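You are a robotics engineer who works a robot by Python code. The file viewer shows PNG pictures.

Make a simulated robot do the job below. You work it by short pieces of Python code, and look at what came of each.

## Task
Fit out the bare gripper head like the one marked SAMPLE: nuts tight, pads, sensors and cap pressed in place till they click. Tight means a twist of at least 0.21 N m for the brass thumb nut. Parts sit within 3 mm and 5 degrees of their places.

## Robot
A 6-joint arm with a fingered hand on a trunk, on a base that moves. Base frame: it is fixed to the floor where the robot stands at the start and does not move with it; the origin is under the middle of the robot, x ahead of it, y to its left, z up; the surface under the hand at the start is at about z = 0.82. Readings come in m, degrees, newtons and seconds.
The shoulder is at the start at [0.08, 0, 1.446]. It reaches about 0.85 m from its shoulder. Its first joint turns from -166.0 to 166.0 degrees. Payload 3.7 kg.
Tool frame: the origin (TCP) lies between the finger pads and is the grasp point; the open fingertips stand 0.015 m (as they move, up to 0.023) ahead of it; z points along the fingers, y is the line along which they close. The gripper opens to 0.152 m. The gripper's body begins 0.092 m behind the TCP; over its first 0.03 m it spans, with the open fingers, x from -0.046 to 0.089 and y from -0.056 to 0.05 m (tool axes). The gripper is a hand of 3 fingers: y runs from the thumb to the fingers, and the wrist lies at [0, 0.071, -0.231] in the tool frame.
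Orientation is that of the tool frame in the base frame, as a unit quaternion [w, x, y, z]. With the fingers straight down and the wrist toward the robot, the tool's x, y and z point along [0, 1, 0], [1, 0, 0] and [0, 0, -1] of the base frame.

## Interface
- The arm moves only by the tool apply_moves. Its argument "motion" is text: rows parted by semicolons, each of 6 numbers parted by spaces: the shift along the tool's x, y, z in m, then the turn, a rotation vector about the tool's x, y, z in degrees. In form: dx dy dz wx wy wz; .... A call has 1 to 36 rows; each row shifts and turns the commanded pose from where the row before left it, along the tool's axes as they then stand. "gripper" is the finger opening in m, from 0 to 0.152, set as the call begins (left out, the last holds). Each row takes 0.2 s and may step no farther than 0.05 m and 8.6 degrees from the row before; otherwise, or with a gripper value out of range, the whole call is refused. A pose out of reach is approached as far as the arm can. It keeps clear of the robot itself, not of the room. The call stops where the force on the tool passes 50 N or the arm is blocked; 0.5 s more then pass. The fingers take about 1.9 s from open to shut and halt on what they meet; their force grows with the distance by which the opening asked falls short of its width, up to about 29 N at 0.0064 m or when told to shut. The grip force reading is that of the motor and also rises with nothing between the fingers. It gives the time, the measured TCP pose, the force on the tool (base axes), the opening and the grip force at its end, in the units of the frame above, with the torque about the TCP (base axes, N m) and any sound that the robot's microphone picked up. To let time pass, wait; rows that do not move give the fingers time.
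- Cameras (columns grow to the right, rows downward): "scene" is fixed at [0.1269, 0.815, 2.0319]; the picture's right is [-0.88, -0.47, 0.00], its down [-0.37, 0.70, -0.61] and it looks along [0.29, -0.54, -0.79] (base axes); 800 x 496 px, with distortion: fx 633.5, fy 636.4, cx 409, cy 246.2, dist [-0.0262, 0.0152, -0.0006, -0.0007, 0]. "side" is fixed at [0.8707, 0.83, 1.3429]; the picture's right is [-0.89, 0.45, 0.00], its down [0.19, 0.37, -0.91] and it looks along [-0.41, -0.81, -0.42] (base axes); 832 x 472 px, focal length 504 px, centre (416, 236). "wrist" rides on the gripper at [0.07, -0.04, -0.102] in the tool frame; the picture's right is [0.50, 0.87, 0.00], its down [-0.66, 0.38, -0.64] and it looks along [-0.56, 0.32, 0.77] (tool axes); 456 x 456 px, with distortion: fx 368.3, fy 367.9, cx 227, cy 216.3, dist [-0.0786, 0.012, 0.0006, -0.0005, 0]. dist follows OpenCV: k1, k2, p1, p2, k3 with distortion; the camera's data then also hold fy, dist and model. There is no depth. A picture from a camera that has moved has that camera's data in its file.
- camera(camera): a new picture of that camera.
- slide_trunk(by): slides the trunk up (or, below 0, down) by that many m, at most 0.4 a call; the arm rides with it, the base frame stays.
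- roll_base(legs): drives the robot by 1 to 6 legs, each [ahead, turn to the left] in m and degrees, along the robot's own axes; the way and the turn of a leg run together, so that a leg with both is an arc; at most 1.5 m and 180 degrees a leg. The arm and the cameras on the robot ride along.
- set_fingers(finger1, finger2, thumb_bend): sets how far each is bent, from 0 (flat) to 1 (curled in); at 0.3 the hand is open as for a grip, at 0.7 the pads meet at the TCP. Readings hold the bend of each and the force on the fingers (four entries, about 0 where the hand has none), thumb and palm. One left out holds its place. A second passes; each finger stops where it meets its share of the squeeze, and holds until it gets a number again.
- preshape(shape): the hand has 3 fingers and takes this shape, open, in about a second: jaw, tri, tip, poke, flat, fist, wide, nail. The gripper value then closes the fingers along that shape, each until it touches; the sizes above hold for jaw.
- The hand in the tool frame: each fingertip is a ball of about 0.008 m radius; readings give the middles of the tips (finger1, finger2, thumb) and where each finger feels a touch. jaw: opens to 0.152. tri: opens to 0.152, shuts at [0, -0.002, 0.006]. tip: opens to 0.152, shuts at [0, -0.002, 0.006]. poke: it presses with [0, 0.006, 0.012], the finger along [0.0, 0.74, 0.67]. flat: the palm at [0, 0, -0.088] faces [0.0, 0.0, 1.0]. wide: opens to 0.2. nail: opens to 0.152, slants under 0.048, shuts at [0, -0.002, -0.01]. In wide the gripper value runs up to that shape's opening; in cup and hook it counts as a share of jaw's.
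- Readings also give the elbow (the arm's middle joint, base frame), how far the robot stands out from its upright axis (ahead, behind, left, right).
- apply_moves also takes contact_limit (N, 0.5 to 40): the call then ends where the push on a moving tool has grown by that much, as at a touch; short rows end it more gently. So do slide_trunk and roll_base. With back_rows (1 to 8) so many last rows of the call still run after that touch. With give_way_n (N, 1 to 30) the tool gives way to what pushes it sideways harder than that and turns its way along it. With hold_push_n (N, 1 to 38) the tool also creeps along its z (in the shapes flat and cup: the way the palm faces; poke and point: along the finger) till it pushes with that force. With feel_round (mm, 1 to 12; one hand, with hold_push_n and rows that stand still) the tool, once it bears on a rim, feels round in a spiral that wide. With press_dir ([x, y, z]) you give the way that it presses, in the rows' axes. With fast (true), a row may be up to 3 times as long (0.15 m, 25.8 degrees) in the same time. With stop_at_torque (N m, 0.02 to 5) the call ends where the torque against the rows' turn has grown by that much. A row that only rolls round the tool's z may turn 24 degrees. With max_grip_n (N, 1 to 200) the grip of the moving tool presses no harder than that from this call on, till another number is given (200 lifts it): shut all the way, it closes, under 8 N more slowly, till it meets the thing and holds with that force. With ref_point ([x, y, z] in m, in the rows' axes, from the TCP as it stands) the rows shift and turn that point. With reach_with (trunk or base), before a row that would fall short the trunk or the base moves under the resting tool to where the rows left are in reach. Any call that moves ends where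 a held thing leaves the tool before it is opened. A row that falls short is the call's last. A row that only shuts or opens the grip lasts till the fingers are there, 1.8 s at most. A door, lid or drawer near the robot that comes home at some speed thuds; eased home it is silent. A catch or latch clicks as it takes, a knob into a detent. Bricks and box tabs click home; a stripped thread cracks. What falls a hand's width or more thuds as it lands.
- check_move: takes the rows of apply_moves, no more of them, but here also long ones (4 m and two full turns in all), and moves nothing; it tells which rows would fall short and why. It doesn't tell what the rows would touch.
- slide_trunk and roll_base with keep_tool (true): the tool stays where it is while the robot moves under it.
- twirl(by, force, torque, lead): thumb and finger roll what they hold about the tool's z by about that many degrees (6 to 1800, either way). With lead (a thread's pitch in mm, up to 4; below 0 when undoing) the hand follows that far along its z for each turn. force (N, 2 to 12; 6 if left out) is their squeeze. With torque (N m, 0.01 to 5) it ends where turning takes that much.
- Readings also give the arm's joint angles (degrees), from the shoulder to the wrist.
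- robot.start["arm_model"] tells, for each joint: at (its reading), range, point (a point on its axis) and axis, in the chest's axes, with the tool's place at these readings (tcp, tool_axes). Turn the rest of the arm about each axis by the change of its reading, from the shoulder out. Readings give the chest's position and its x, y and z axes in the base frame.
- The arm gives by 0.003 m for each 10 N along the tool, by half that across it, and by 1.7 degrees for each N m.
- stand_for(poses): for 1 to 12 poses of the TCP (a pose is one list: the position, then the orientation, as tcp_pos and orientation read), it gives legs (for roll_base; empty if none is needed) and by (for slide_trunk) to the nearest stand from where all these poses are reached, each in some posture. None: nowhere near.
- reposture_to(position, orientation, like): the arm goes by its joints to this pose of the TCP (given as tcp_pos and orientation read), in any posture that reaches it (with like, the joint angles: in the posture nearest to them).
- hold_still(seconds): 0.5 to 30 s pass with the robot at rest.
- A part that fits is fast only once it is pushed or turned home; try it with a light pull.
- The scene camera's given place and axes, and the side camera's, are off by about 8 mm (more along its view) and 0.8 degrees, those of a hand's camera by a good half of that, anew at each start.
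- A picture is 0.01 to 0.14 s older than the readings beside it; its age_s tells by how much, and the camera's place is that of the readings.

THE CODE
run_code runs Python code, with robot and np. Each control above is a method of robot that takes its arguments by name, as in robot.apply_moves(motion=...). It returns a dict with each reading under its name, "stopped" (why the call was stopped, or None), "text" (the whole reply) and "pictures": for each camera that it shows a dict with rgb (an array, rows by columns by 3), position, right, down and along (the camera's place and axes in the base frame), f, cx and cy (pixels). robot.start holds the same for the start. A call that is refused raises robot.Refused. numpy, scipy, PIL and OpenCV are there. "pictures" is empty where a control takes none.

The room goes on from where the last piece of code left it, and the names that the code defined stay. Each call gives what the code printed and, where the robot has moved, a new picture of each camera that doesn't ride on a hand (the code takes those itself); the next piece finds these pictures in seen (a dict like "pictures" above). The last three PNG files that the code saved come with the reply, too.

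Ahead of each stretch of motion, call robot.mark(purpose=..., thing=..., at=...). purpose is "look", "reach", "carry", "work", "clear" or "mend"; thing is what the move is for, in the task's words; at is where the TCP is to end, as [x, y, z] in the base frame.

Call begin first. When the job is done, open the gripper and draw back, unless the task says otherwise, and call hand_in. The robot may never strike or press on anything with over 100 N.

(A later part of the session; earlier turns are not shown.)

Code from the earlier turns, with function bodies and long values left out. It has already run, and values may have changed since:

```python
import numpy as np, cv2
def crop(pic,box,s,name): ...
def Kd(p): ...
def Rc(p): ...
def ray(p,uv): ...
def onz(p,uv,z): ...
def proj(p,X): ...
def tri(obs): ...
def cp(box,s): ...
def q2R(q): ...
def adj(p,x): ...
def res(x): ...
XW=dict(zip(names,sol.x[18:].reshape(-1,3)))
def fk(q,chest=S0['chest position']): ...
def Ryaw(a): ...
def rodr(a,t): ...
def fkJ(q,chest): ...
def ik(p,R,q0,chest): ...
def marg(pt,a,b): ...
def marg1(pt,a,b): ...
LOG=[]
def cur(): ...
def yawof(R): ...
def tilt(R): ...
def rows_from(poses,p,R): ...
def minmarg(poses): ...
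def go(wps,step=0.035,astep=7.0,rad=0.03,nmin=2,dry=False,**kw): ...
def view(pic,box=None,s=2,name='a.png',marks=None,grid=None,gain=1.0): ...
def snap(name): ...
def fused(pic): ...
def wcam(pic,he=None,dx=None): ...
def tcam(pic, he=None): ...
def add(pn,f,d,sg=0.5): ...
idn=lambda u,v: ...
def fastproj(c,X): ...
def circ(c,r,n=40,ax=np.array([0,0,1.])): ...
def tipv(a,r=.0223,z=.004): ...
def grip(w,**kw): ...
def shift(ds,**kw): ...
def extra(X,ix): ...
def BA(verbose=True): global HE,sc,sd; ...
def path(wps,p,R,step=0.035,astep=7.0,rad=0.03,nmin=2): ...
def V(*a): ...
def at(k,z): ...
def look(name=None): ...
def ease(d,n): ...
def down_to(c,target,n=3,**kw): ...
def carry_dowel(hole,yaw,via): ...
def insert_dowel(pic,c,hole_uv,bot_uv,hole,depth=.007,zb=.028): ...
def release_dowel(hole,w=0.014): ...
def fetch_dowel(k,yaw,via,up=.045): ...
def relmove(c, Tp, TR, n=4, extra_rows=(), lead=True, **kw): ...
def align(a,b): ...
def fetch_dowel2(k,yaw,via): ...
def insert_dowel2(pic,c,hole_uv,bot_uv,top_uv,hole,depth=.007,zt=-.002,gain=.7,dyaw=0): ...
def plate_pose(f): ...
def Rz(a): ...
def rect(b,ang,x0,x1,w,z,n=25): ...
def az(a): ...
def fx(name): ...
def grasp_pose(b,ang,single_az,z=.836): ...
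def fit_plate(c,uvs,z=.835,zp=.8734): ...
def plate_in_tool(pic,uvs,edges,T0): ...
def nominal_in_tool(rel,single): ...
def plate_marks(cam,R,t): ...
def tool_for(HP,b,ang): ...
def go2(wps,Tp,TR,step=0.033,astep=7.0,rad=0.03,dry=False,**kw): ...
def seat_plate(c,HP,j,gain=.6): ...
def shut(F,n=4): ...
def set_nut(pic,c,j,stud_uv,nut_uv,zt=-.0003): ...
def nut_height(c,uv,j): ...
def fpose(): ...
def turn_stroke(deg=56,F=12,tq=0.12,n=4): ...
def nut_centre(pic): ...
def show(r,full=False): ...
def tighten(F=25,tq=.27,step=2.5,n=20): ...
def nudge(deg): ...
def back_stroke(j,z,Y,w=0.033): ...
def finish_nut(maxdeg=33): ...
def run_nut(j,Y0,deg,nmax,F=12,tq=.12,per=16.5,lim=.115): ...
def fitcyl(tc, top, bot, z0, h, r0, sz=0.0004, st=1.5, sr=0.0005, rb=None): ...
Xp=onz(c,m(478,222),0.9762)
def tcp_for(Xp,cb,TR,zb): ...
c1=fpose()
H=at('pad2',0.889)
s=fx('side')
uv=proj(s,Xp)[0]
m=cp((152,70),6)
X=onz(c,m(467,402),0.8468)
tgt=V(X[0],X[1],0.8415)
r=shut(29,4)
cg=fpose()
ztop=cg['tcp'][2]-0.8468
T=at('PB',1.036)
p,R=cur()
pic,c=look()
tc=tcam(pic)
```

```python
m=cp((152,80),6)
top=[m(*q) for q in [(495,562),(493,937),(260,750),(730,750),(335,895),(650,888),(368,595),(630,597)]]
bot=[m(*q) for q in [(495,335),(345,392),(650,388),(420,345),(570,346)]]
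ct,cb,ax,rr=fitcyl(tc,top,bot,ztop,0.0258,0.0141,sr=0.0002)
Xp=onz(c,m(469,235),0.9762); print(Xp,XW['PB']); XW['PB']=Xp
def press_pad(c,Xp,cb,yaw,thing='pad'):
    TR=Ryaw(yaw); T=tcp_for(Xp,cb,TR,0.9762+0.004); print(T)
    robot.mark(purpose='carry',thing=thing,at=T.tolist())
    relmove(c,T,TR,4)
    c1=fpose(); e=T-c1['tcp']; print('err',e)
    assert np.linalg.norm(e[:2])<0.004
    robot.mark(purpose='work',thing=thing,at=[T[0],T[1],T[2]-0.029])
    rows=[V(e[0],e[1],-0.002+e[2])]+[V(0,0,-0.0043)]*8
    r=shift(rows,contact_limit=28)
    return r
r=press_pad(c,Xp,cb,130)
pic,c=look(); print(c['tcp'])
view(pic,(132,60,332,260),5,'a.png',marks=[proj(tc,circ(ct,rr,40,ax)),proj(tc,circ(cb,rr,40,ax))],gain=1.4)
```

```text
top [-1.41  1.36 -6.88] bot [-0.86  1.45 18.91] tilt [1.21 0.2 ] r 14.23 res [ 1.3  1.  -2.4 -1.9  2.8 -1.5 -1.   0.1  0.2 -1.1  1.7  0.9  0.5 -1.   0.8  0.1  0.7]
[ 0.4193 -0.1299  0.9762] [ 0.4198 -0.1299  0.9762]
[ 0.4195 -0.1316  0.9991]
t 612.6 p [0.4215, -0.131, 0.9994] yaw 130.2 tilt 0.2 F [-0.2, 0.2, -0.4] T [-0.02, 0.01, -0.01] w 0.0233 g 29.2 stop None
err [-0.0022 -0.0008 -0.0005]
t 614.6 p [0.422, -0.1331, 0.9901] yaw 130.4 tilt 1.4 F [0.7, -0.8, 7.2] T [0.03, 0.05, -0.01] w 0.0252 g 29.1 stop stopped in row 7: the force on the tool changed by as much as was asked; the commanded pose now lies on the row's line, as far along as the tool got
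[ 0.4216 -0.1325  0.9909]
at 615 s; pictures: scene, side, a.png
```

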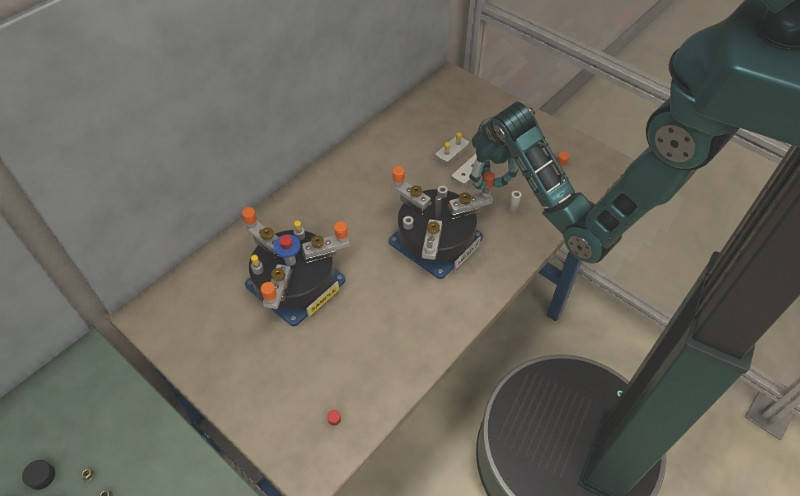

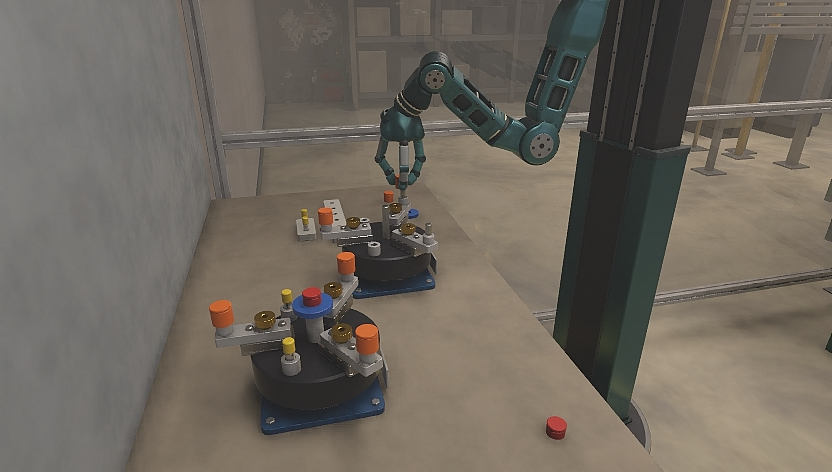

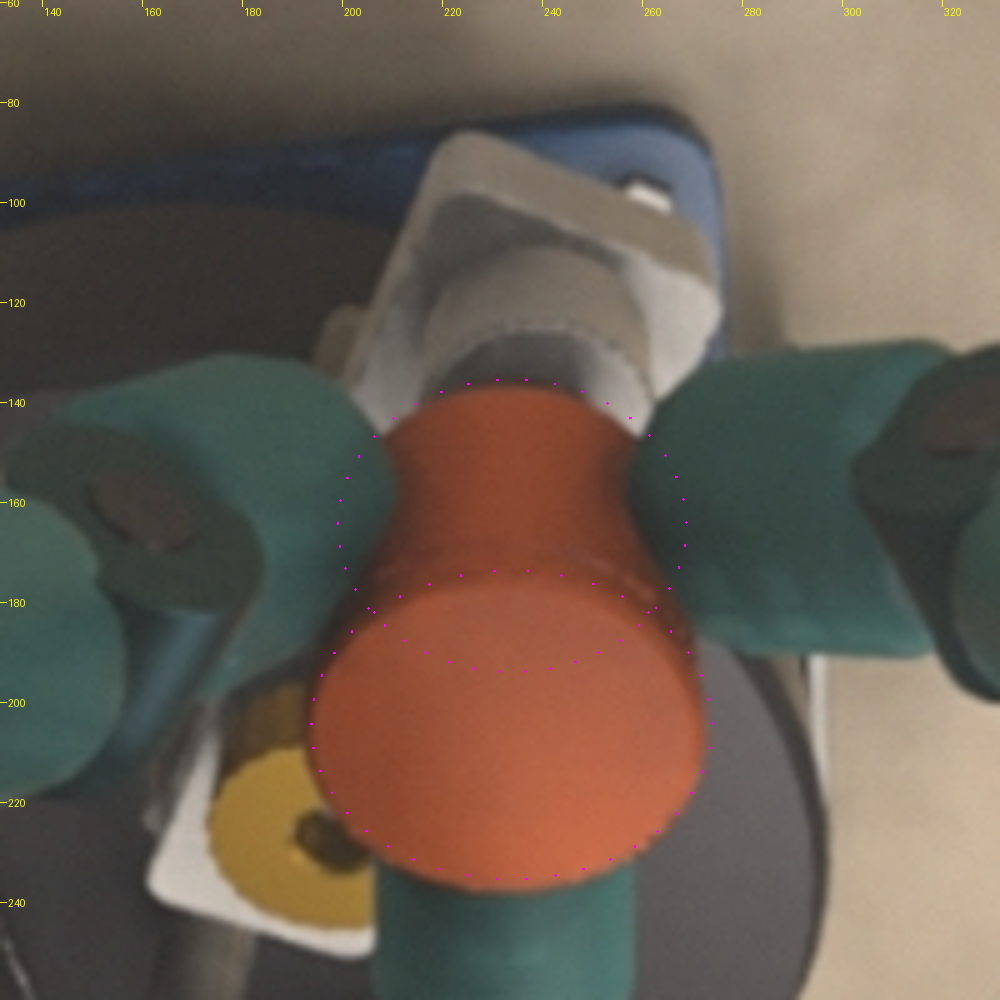

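```python
print(LOG[-1]['orientation'],LOG[-2]['orientation'],c['R'][:,2])
Pb=c['tcp']+c['R']@cb; print('pad bottom',Pb,'pin',Xp)
view(pic,(182,90,282,190),9,'a.png',marks=[proj(c,circ(V(Xp[0],Xp[1],0.952),0.0105,40)),proj(c,circ(V(Xp[0],Xp[1],0.9378),0.0105,40)),proj(tc,circ(cb,rr,40,ax))],gain=1.5)
s=fx('side'); uv=proj(s,Xp)[0]
view(s,(uv[0]-30,uv[1]-30,uv[0]+30,uv[1]+30),14,'b.png',gain=1.3)
print(r['text'])
```

```text
[0.01, -0.345, 0.938, -0.007] [0.0, -0.344, 0.939, 0.002] [ 0.0221 -0.0049 -0.9997]
pad bottom [ 0.4217 -0.1309  0.972 ] pin [ 0.4193 -0.1299  0.9762]
time_s: 614.6
tcp_pos: [0.422, -0.1331, 0.9901]
orientation: [0.01, -0.345, 0.938, -0.007]
ft_force: [0.7, -0.8, 7.2]
torque: [0.03, 0.05, -0.01]
width: 0.0252
finger_force: 29.1
shape: tip
bend: [0.65, 0.65, 0.63]
finger forces: [29.6, 28.7, 0.1, 0.1, 30.3, 0.0]
fingertips: [[0.0158, 0.0085, 0.0045], [-0.0159, 0.0094, 0.0052], [-0.0005, -0.02, 0.0055]]
touch: [[0.0115, 0.007, 0.0049], [-0.0109, 0.0064, 0.0052], [0.0001, -0.0138, 0.0055]]
joint angles: [15.2, 7.9, 0.0, 123.3, -21.4, -95.0, -154.1]
elbow: [0.1583, -0.0214, 1.0739]
joints allow a turn about the tool's z of: [40.0, -20.0]
trunk travel left (down, up): [-0.768, 0.072]
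robot x, y, heading: [0.0021, -0.0005, 0.1]
stands out: [0.472, 0.268, 0.304, 0.304]
chest position: [0.0, 0.0015, 1.4071]
chest axes: [[1.0, 0.0002, 0.0009], [-0.0002, 1.0, -0.0005], [-0.0009, 0.0005, 1.0]]
stopped in row 7: the force on the tool changed by as much as was asked; the commanded pose now lies on the row's line, as far along as the tool got
at 615 s; pictures: a.png, b.png
```

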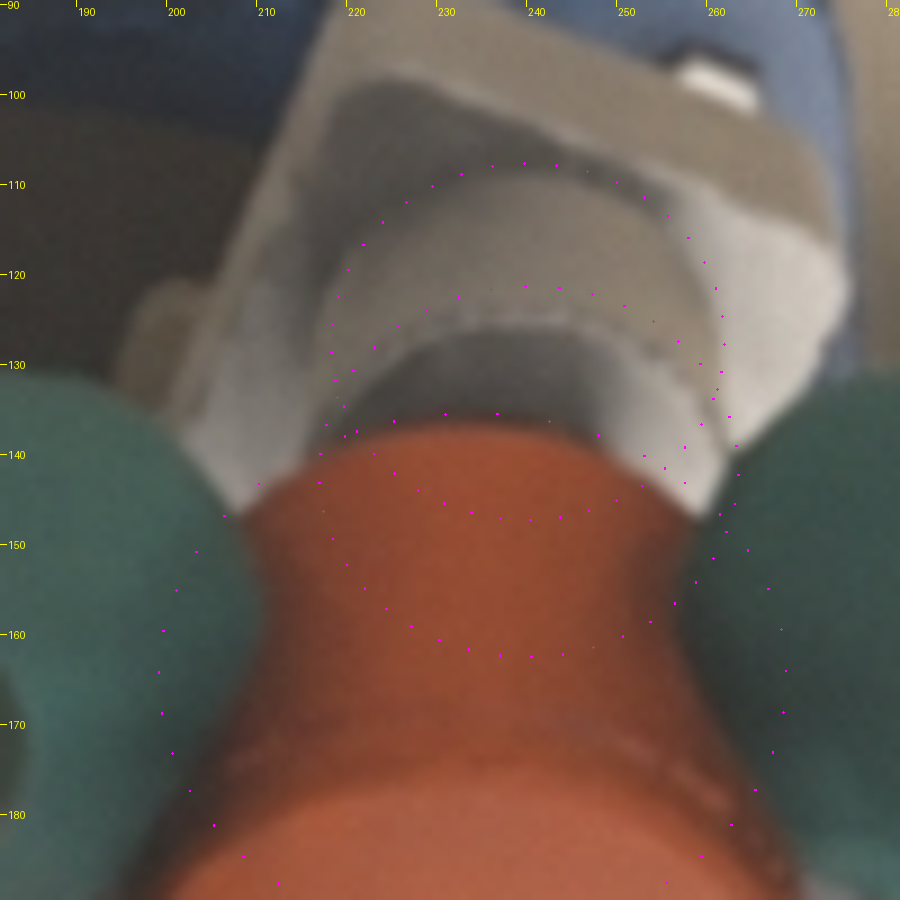

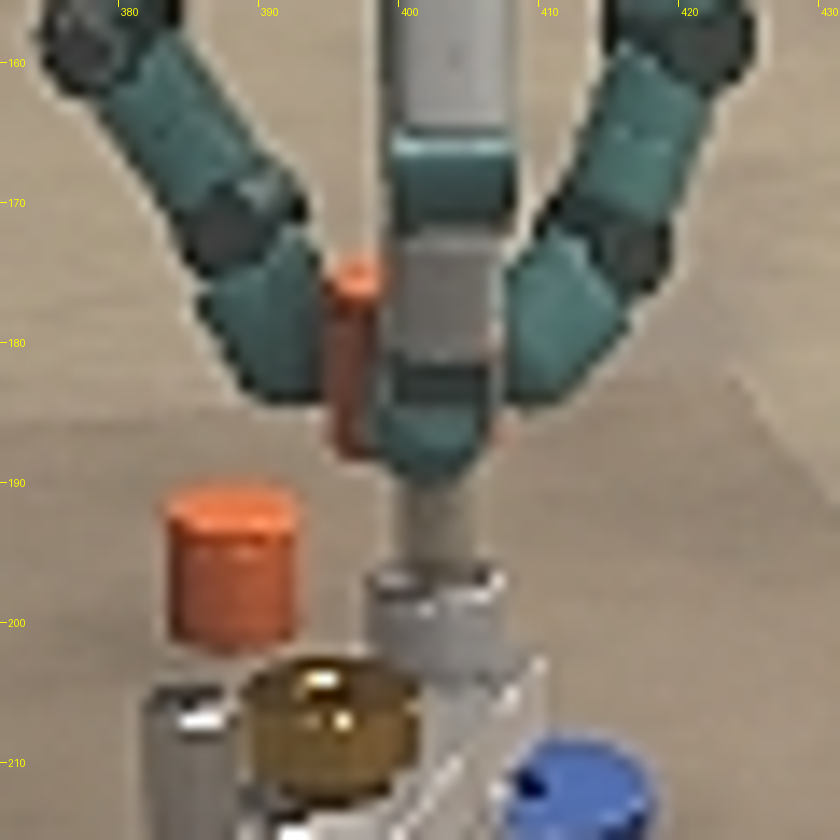

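```python
robot.mark(purpose='mend',thing='pad',at=[0.4195,-0.1316,0.993])
r=shift([V(0,0,0.0035),V(0,0,0.0035)])
pic,c=look(); print(c['tcp'],c['R'][:,2])
Pb=c['tcp']+c['R']@cb; print('pad bottom',Pb,'pin',Xp)
view(pic,(182,90,282,190),9,'a.png',marks=[proj(c,circ(V(Xp[0],Xp[1],0.952),0.0105,40)),proj(c,circ(V(Xp[0],Xp[1],0.9378),0.0105,40)),proj(tc,circ(cb,rr,40,ax))],gain=1.5)
view(pic,(152,80,312,240),6,'b.png',marks=[proj(tc,circ(ct,rr,40,ax)),proj(tc,circ(cb,rr,40,ax))],gain=1.5)
```

```text
t 615.3 p [0.421, -0.1346, 0.9944] yaw 130.3 tilt 1.1 F [-0.2, -0.3, 0.5] T [0.03, -0.01, -0.03] w 0.0251 g 28.9 stop None
[ 0.421  -0.1328  0.9946] [ 0.0181 -0.0044 -0.9998]
pad bottom [ 0.4211 -0.1312  0.9756] pin [ 0.4193 -0.1299  0.9762]
at 615 s; pictures: scene, side, a.png, b.png
```

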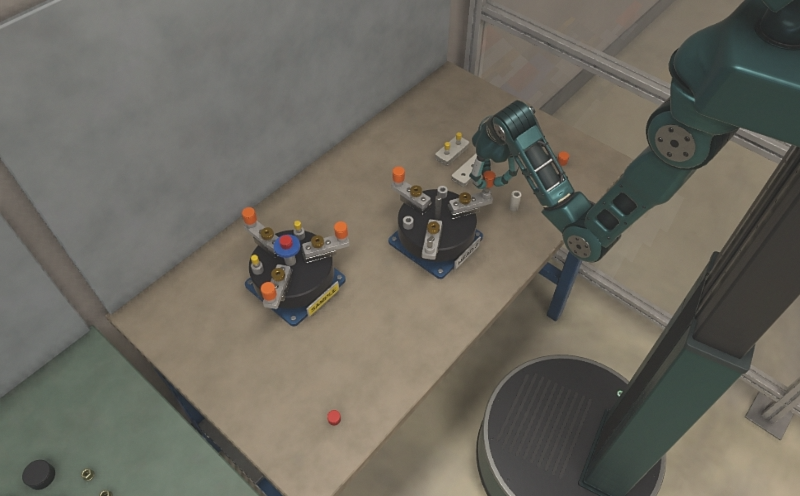

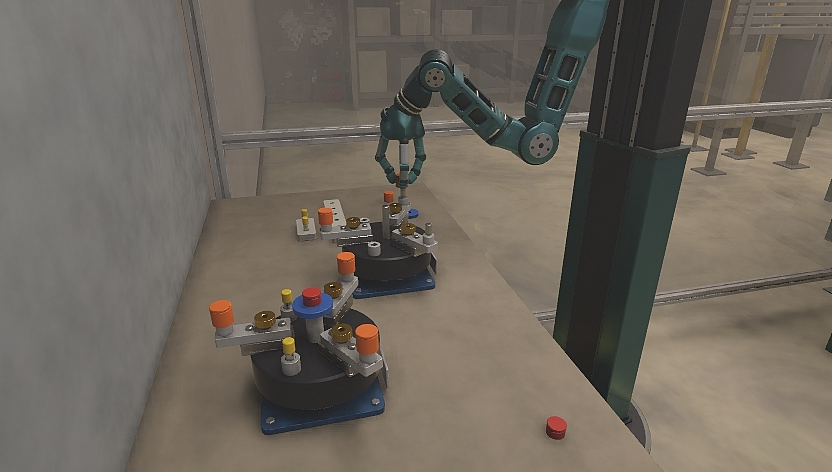

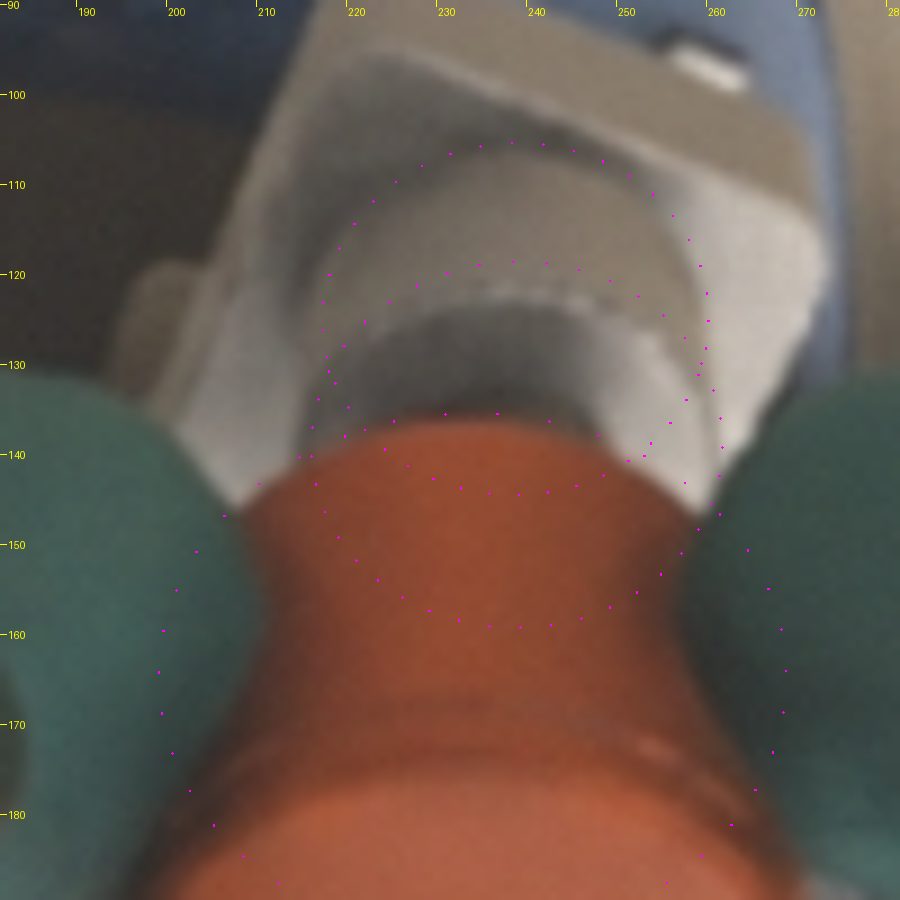

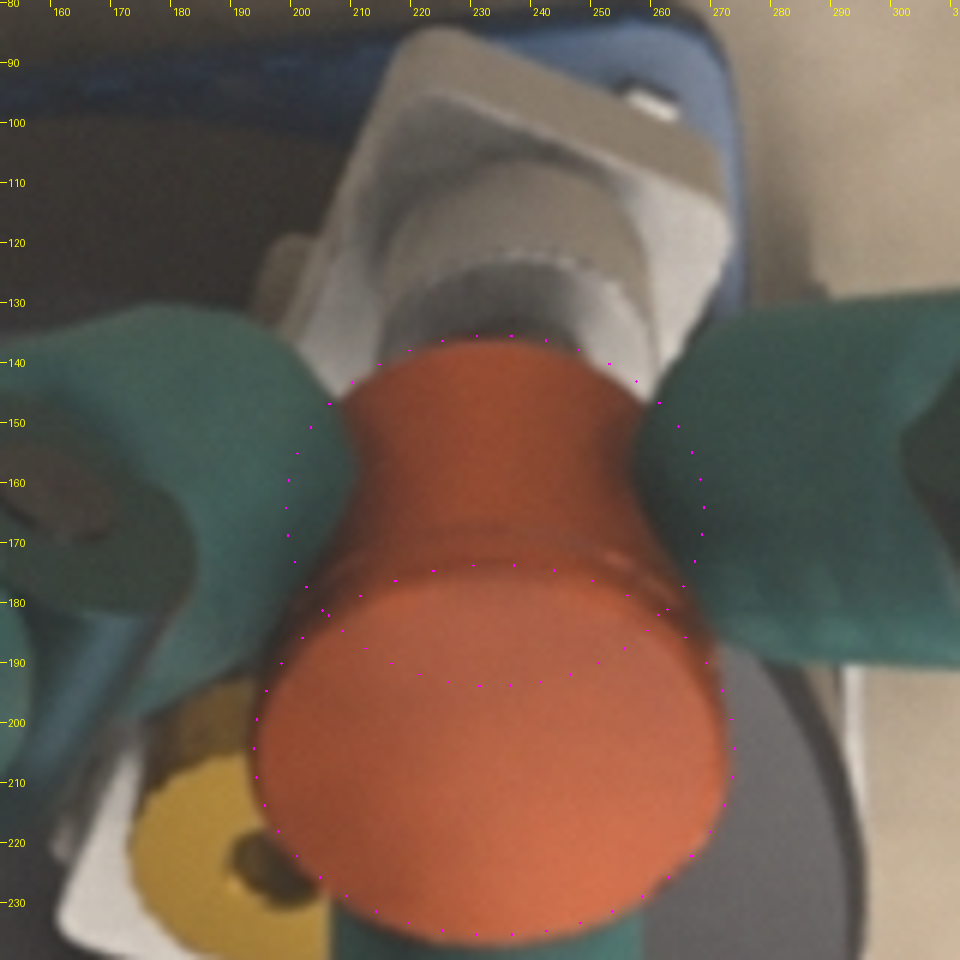

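```python
Xq=V(0.4198,-0.1296,0.9762)
TR=Ryaw(130.2); T=tcp_for(Xq,cb,TR,0.9765); print(T)
robot.mark(purpose='mend',thing='pad',at=T.tolist())
relmove(c,T,TR,2,lead=False)
pic,c=look(); print(c['tcp'],c['R'][:,2])
Pb=c['tcp']+c['R']@cb; print('pad bottom',Pb,'pin',Xq)
view(pic,(182,90,282,190),9,'a.png',marks=[proj(c,circ(V(Xq[0],Xq[1],0.951),0.0105,40)),proj(c,circ(V(Xq[0],Xq[1],0.9378),0.0105,40)),proj(tc,circ(cb,rr,40,ax))],gain=1.5)
```

```text
[ 0.4201 -0.1313  0.9954]
t 615.9 p [0.42, -0.1325, 0.996] yaw 130.2 tilt 0.1 F [-0.6, -0.1, 0.6] T [-0.01, 0.02, 0.02] w 0.0251 g 29.1 stop None
[ 0.4202 -0.1318  0.9967] [ 0.0003  0.0005 -1.    ]
pad bottom [ 0.42   -0.1301  0.9778] pin [ 0.4198 -0.1296  0.9762]
at 616 s; pictures: scene, side, a.png
```

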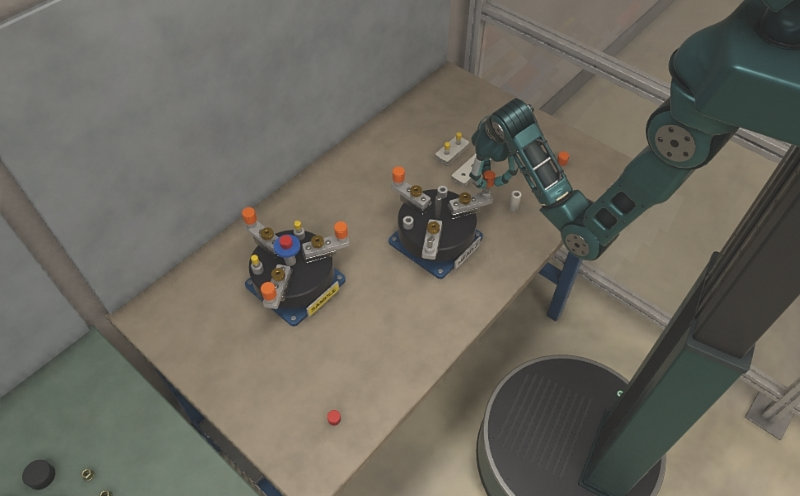

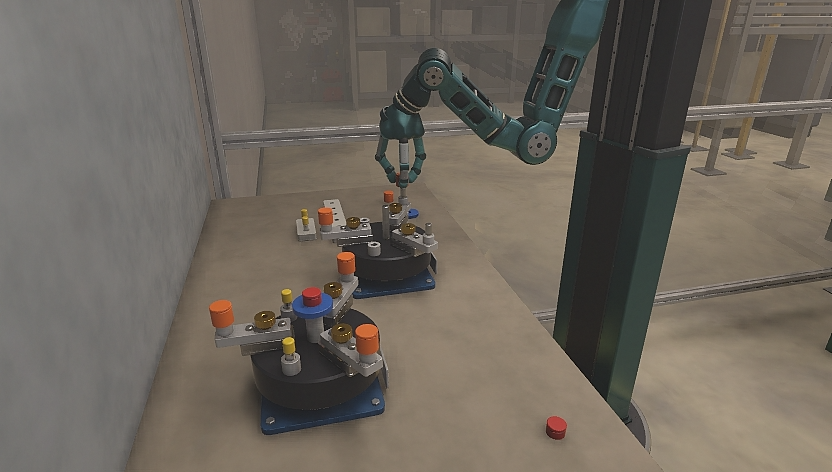

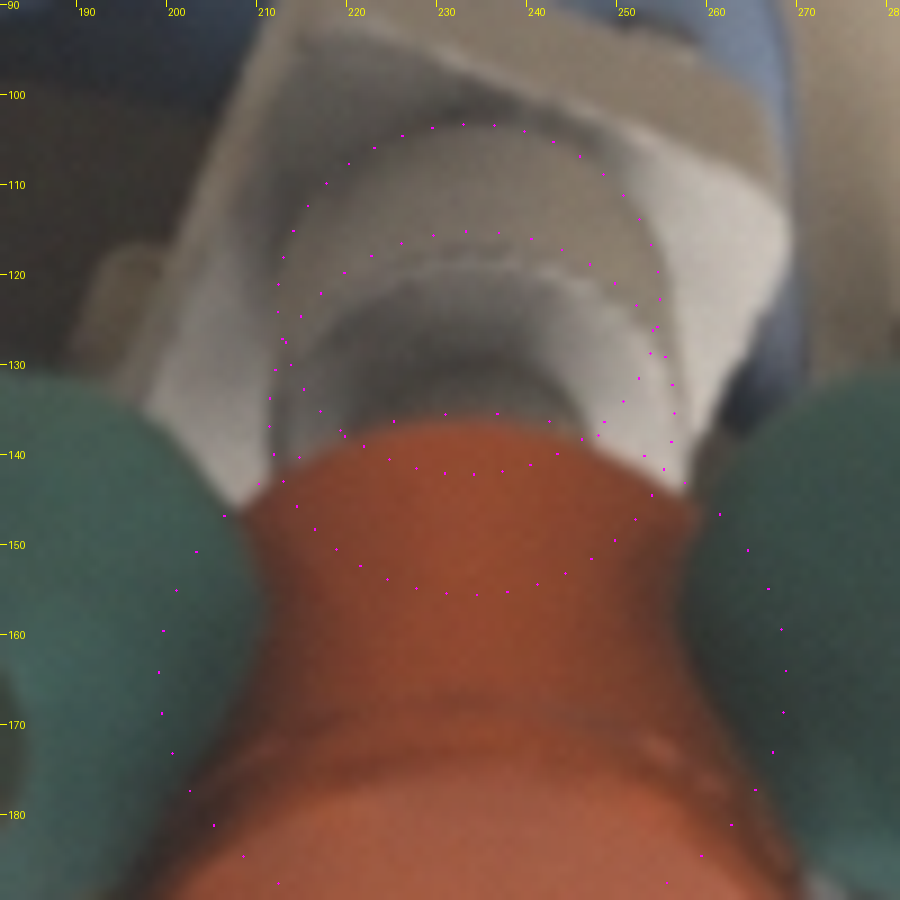

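```python
robot.mark(purpose='work',thing='pad',at=[0.420,-0.1313,0.97])
r=shift([V(-0.0002,0.0005,-0.002)]+[V(0,0,-0.003)]*6,contact_limit=7)
pic,c=look(); print(c['tcp'],c['R'][:,2])
Pb=c['tcp']+c['R']@cb; print('pad bottom',Pb,'pin',Xq)
view(pic,(182,90,282,190),9,'a.png',marks=[proj(c,circ(V(Xq[0],Xq[1],0.953),0.0105,40)),proj(c,circ(V(Xq[0],Xq[1],0.9378),0.0105,40)),proj(tc,circ(cb,rr,40,ax))],gain=1.5)
```

```text
t 617.7 p [0.4211, -0.1315, 0.9764] yaw 130.2 tilt 0.2 F [0.1, 1.8, -0.1] T [0.03, 0.01, -0.02] w 0.0247 g 28.8 stop None
[ 0.4205 -0.1304  0.9764] [ 0.0008  0.0026 -1.    ]
pad bottom [ 0.4203 -0.1286  0.9575] pin [ 0.4198 -0.1296  0.9762]
at 618 s; pictures: scene, side, a.png
```

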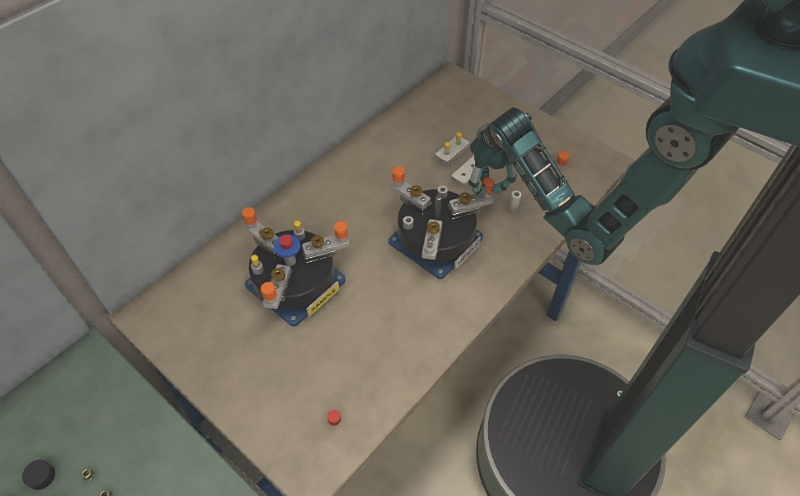

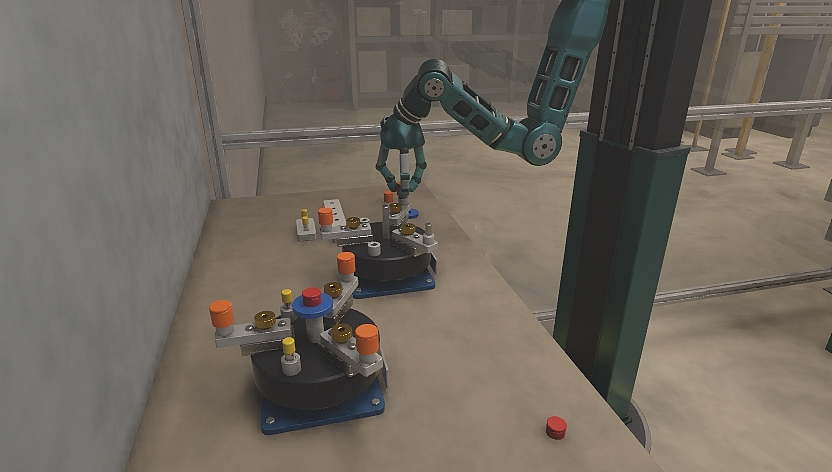

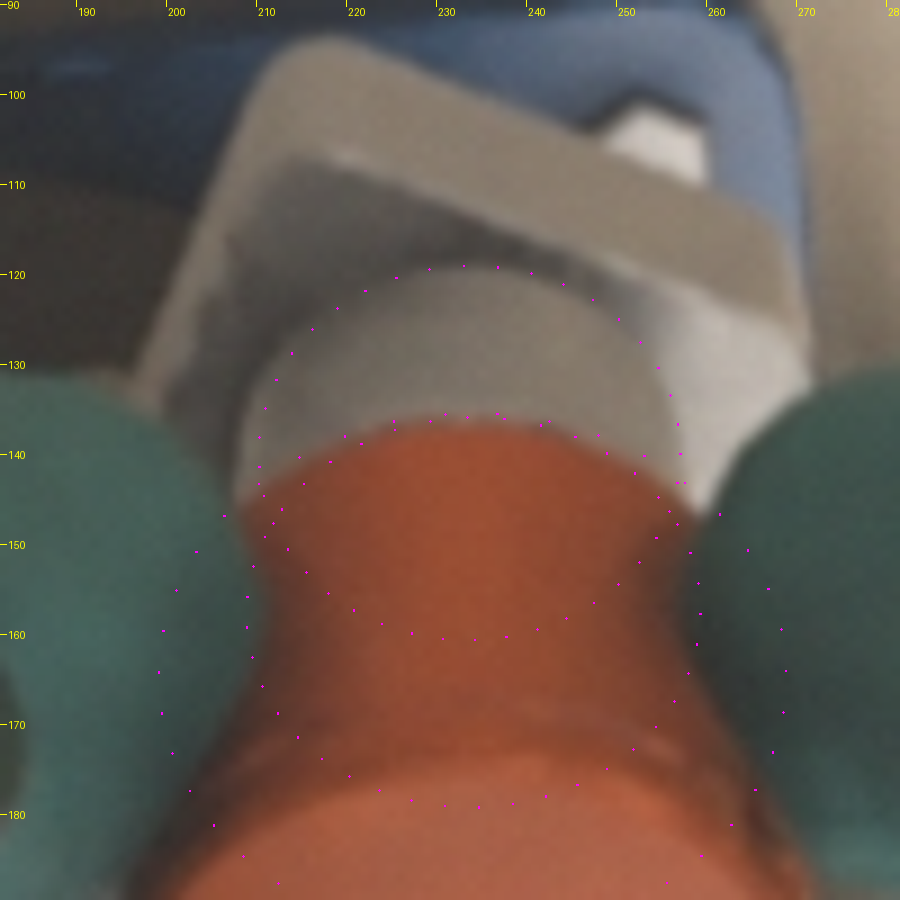

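```python
r=shift([V(0,0.0008,-0.0035)]+[V(0,0,-0.0038)]*3,contact_limit=28)
print(fpose()['tcp'])
if r.get('heard'):
    d=r['ft_force'][2]/1230+0.0035
    r=shift([V(0,0,d/3)]*3); print(fpose()['tcp'])
```

```text
t 619.0 p [0.4206, -0.1298, 0.9686] yaw 130.3 tilt 0.7 F [-1.4, 2.1, 17.0] T [-0.04, 0.01, 0.01] w 0.025 g 28.6 stop None
    {'heard': 'snap'}
[ 0.4201 -0.1293  0.9688]
t 620.1 p [0.4199, -0.1311, 0.9783] yaw 130.3 tilt 0.0 F [-0.8, -0.3, 0.5] T [0.03, -0.02, -0.01] w 0.0253 g 28.3 stop None
    {'heard': 'pop'}
[ 0.4198 -0.1303  0.9796]
at 620 s; pictures: scene, side
```

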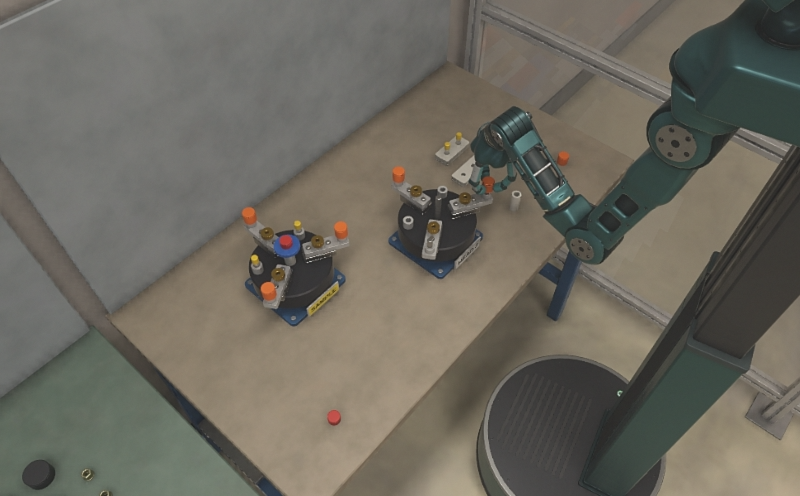

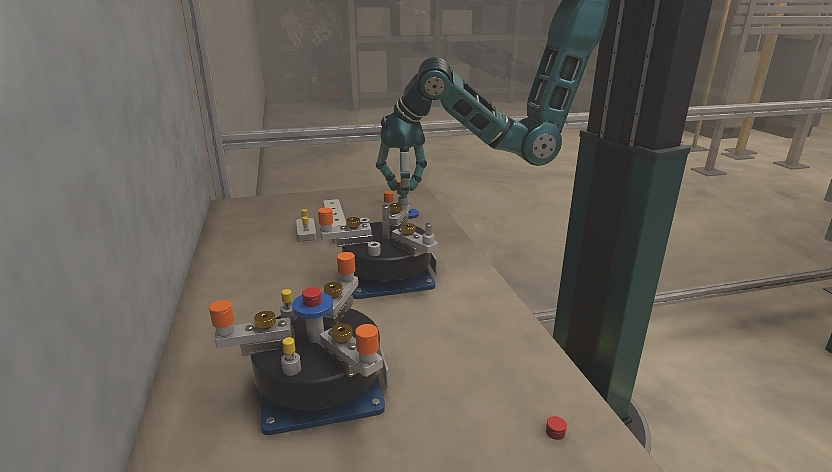

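```python
robot.mark(purpose='mend',thing='pad',at=[0.420,-0.130,0.969])
z0=fpose()['tcp'][2]
r=shift([V(0,0.0003,-0.0044)]+[V(0,0,-0.0044)]*3,contact_limit=28)
z1=fpose()['tcp'][2]; zc=z0-0.0176; print(z0,z1,zc)
if r.get('heard') and not r['stopped']:
    F=r['ft_force'][2]; k=F/(z1-zc); print('k',k)
    d=(z1-zc)+0.0008+3.5/k
    robot.mark(purpose='work',thing='pad',at=[0.420,-0.130,0.971])
    r=shift([V(0,0,d/3)]*3); print(d,fpose()['tcp'])
```

```text
t 621.4 p [0.4213, -0.1304, 0.9695] yaw 130.3 tilt 0.6 F [0.0, 1.8, 17.1] T [-0.09, 0.05, 0.0] w 0.0257 g 29.2 stop None
    {'heard': 'snap'}
0.9796420858837919 0.9691228779359676 0.9620420858837919
k 2414.9840687307988
t 622.5 p [0.4197, -0.1308, 0.9702] yaw 130.3 tilt 0.1 F [3.3, 1.2, 0.3] T [-0.07, 0.03, -0.01] w 0.0252 g 28.9 stop None
0.009330076975135652 [ 0.4204 -0.1302  0.9702]
at 623 s; pictures: scene, side
```

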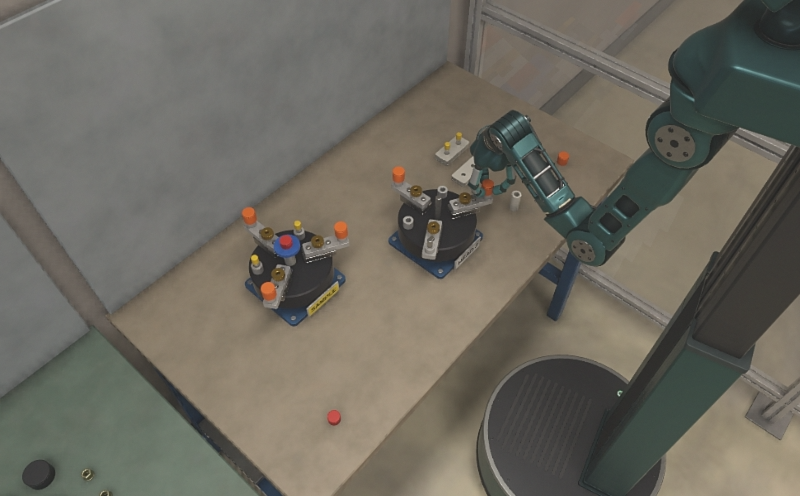

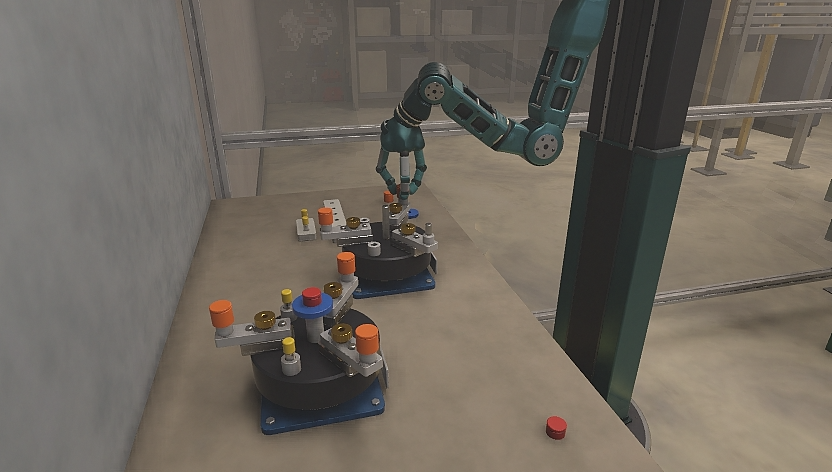

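```python
r=shift([V(0,0,0.0008)]*2); print(fpose()['tcp'])
```

```text
t 623.4 p [0.4197, -0.1307, 0.9705] yaw 130.3 tilt 0.1 F [2.6, 1.7, -0.6] T [-0.12, 0.0, -0.01] w 0.0246 g 28.4 stop None
[ 0.4205 -0.1301  0.9705]
at 623 s; pictures: scene, side
```

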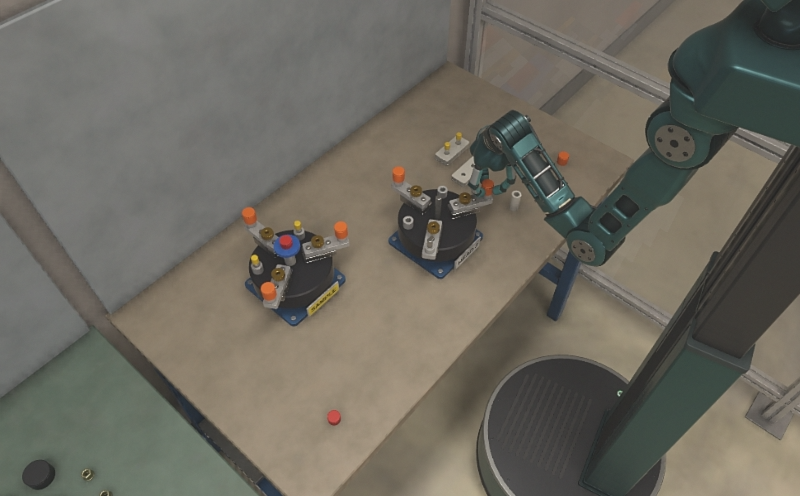

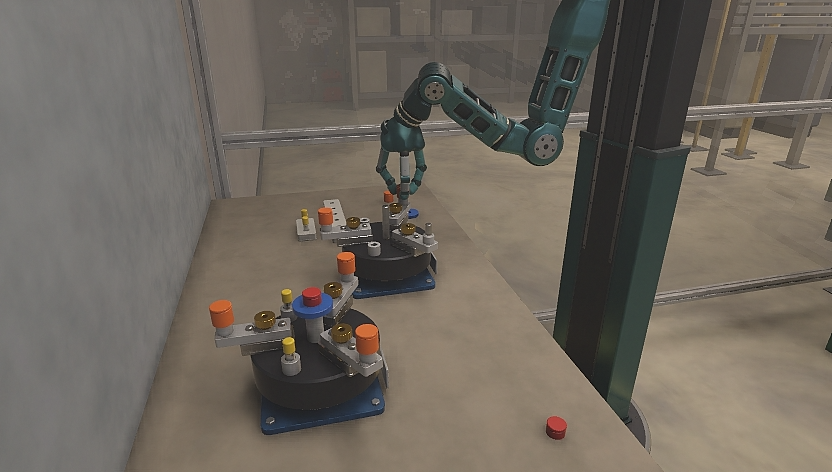

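```python
r=shift([V(0,0,0.0008)]*2); print(fpose()['tcp'])
```

```text
t 624.3 p [0.4215, -0.1295, 0.9703] yaw 130.3 tilt 0.1 F [-1.1, 2.3, -7.1] T [-0.09, 0.03, 0.0] w 0.0246 g 28.6 stop None
[ 0.4213 -0.1298  0.9711]
at 624 s; pictures: scene, side
```

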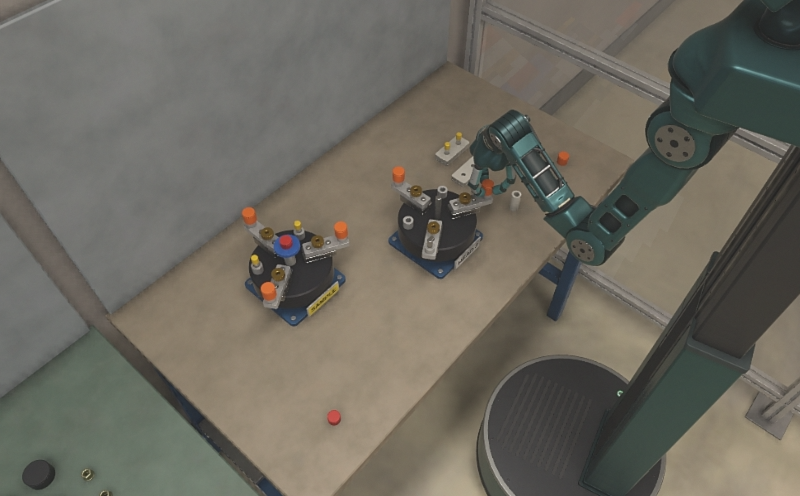

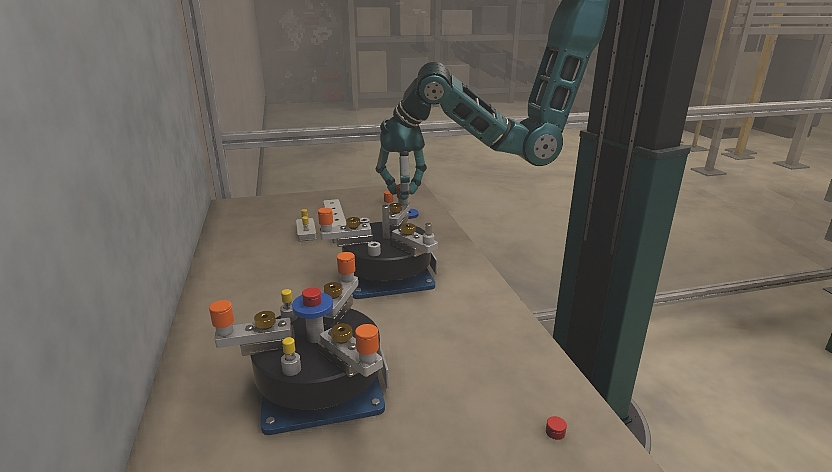

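```python
p,R=cur()
robot.mark(purpose='clear',thing='pad',at=[p[0],p[1],1.02])
grip(0.046)
p,R=cur()
H=at('pad3',0.887)
robot.mark(purpose='reach',thing='pad',at=H.tolist())
go([(V(p[0],p[1],1.03),130),(V(H[0]+0.012,H[1]+0.04,0.97),94),(H,92)],rad=[0.03,0.06],step=0.04)
pic,c=look(); print(c['tcp'],yawof(c['R']))
view(pic,(152,70,312,230),6,'a.png',marks=[proj(c,circ(XW['pad3'],0.014)),proj(c,XW['pad3'])],gain=1.5)
view(pic,None,2,'b.png',gain=1.3)
```

```text
t 626.5 p [0.4206, -0.1312, 0.9697] yaw 130.3 tilt 0.1 F [-0.3, -0.3, -0.1] T [0.01, -0.02, 0.01] w 0.0454 g 0.1 stop None
t 629.7 p [0.3191, -0.4388, 0.8901] yaw 92.1 tilt 0.3 F [-0.8, 0.0, 0.6] T [-0.06, -0.01, 0.03] w 0.0456 g 0.1 stop None
[ 0.3194 -0.4389  0.89  ] 92.03886648883184
at 630 s; pictures: scene, side, a.png, b.png
```

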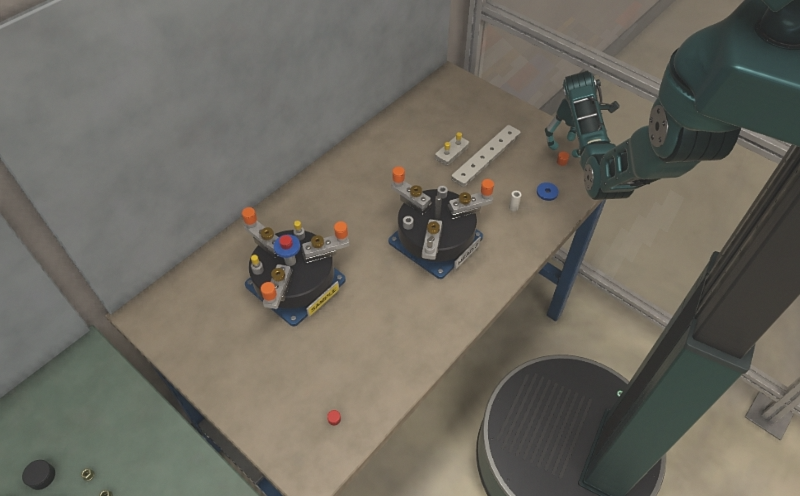

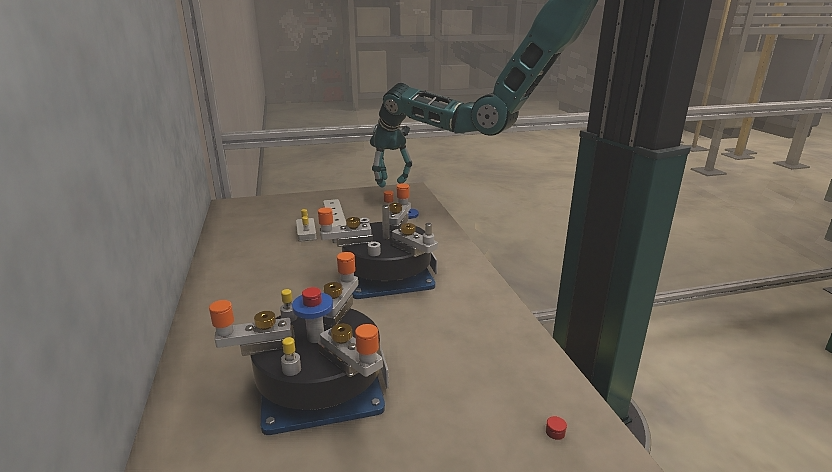

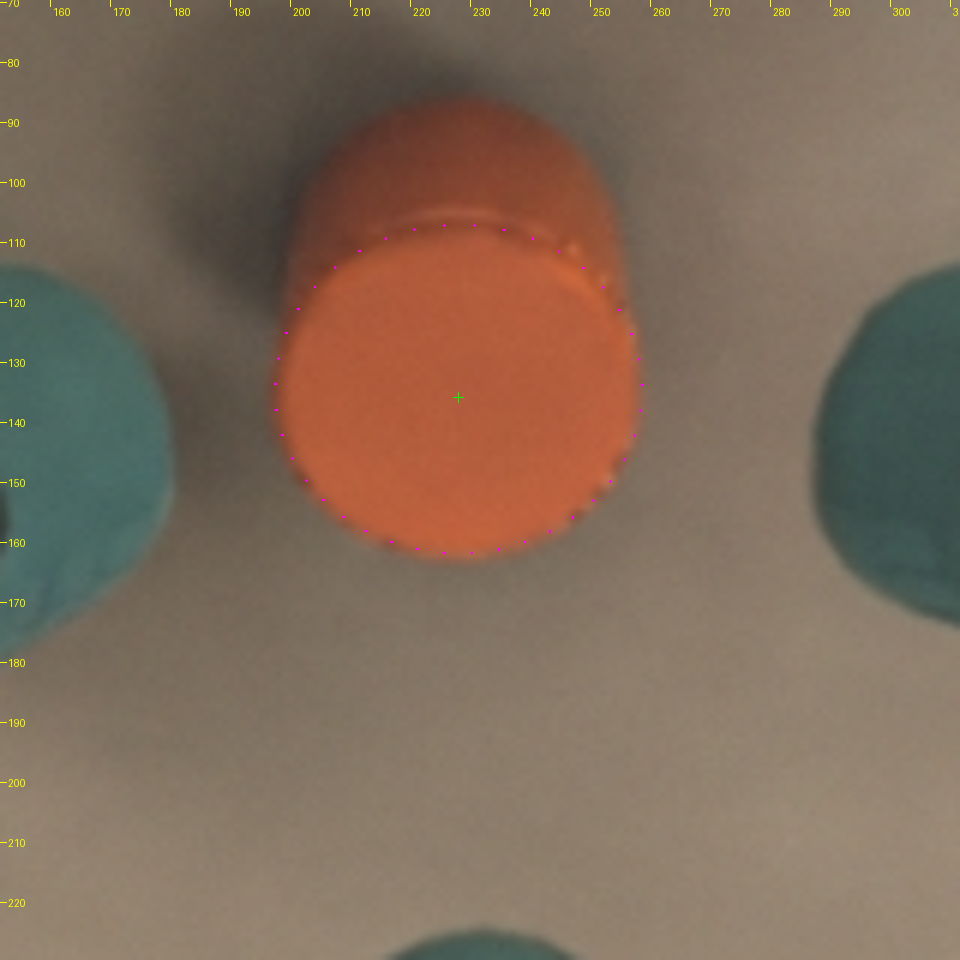

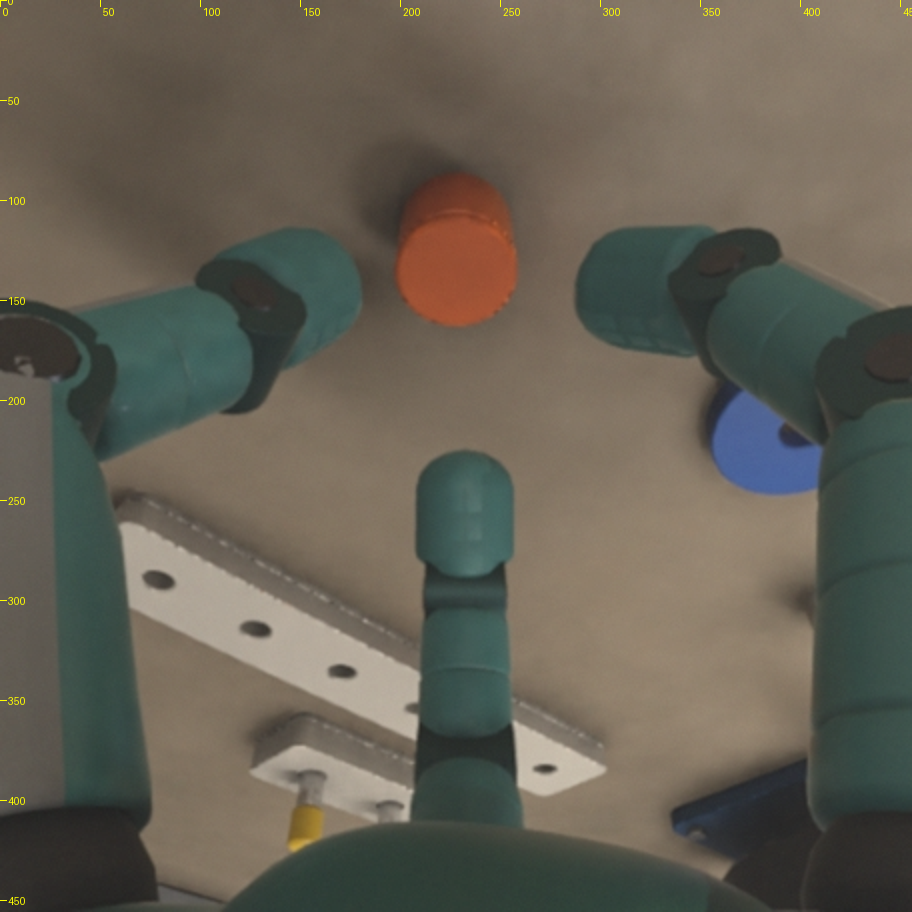

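```python
m=cp((152,70),6)
X=onz(c,m(458,400),0.8468); print(X)
tgt=V(X[0],X[1],0.8415)
robot.mark(purpose='reach',thing='pad',at=tgt.tolist())
down_to(c,tgt,4)
r=shut(29,4); assert r['finger_force']>20 and 0.022<r['width']<0.03
cg=fpose(); print(cg['tcp']); ztop=cg['tcp'][2]-0.8468
T=at('PC',1.036)
robot.mark(purpose='carry',thing='pad',at=T.tolist())
p,R=cur()
go([(V(p[0],p[1],0.90),92),(V(0.40,-0.27,1.03),112),(V(0.46,-0.08,1.036),138),(T,156)],rad=[0.03,0.07,0.07],step=0.04)
pic,c=look(); print(c['tcp'],yawof(c['R']),tilt(c['R']))
tc=tcam(pic)
view(pic,(152,80,312,240),6,'a.png',marks=[proj(c,circ(XW['PC'],0.00575,20)),proj(c,XW['PC'])],gain=1.5)
```

```text
[ 0.321  -0.4399  0.8468]
t 631.0 p [0.3223, -0.4402, 0.8406] yaw 92.1 tilt 0.2 F [0.5, -0.2, 0.8] T [0.0, 0.0, -0.01] w 0.0456 g 0.0 stop None
t 632.9 p [0.3223, -0.4399, 0.8406] yaw 92.1 tilt 0.2 F [0.0, 1.1, 0.2] T [-0.07, -0.03, -0.02] w 0.0231 g 19.9 stop None
[[0.0175, 0.01, 0.0059], [-0.0162, 0.0089, 0.0051], [0.0004, -0.0174, 0.0046]] [18.9, 18.7, 0.1, 0.1, 19.2, 0.0]
Traceback (most recent call last):
  File "code112", line 6, in <module>
    r=shut(29,4); assert r['finger_force']>20 and 0.022<r['width']<0.03
                         ^^^^^^^^^^^^^^^^^^^^^^^^^^^^^^^^^^^^^^^^^^^^^^
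AssertionError
at 633 s; pictures: scene, side
```

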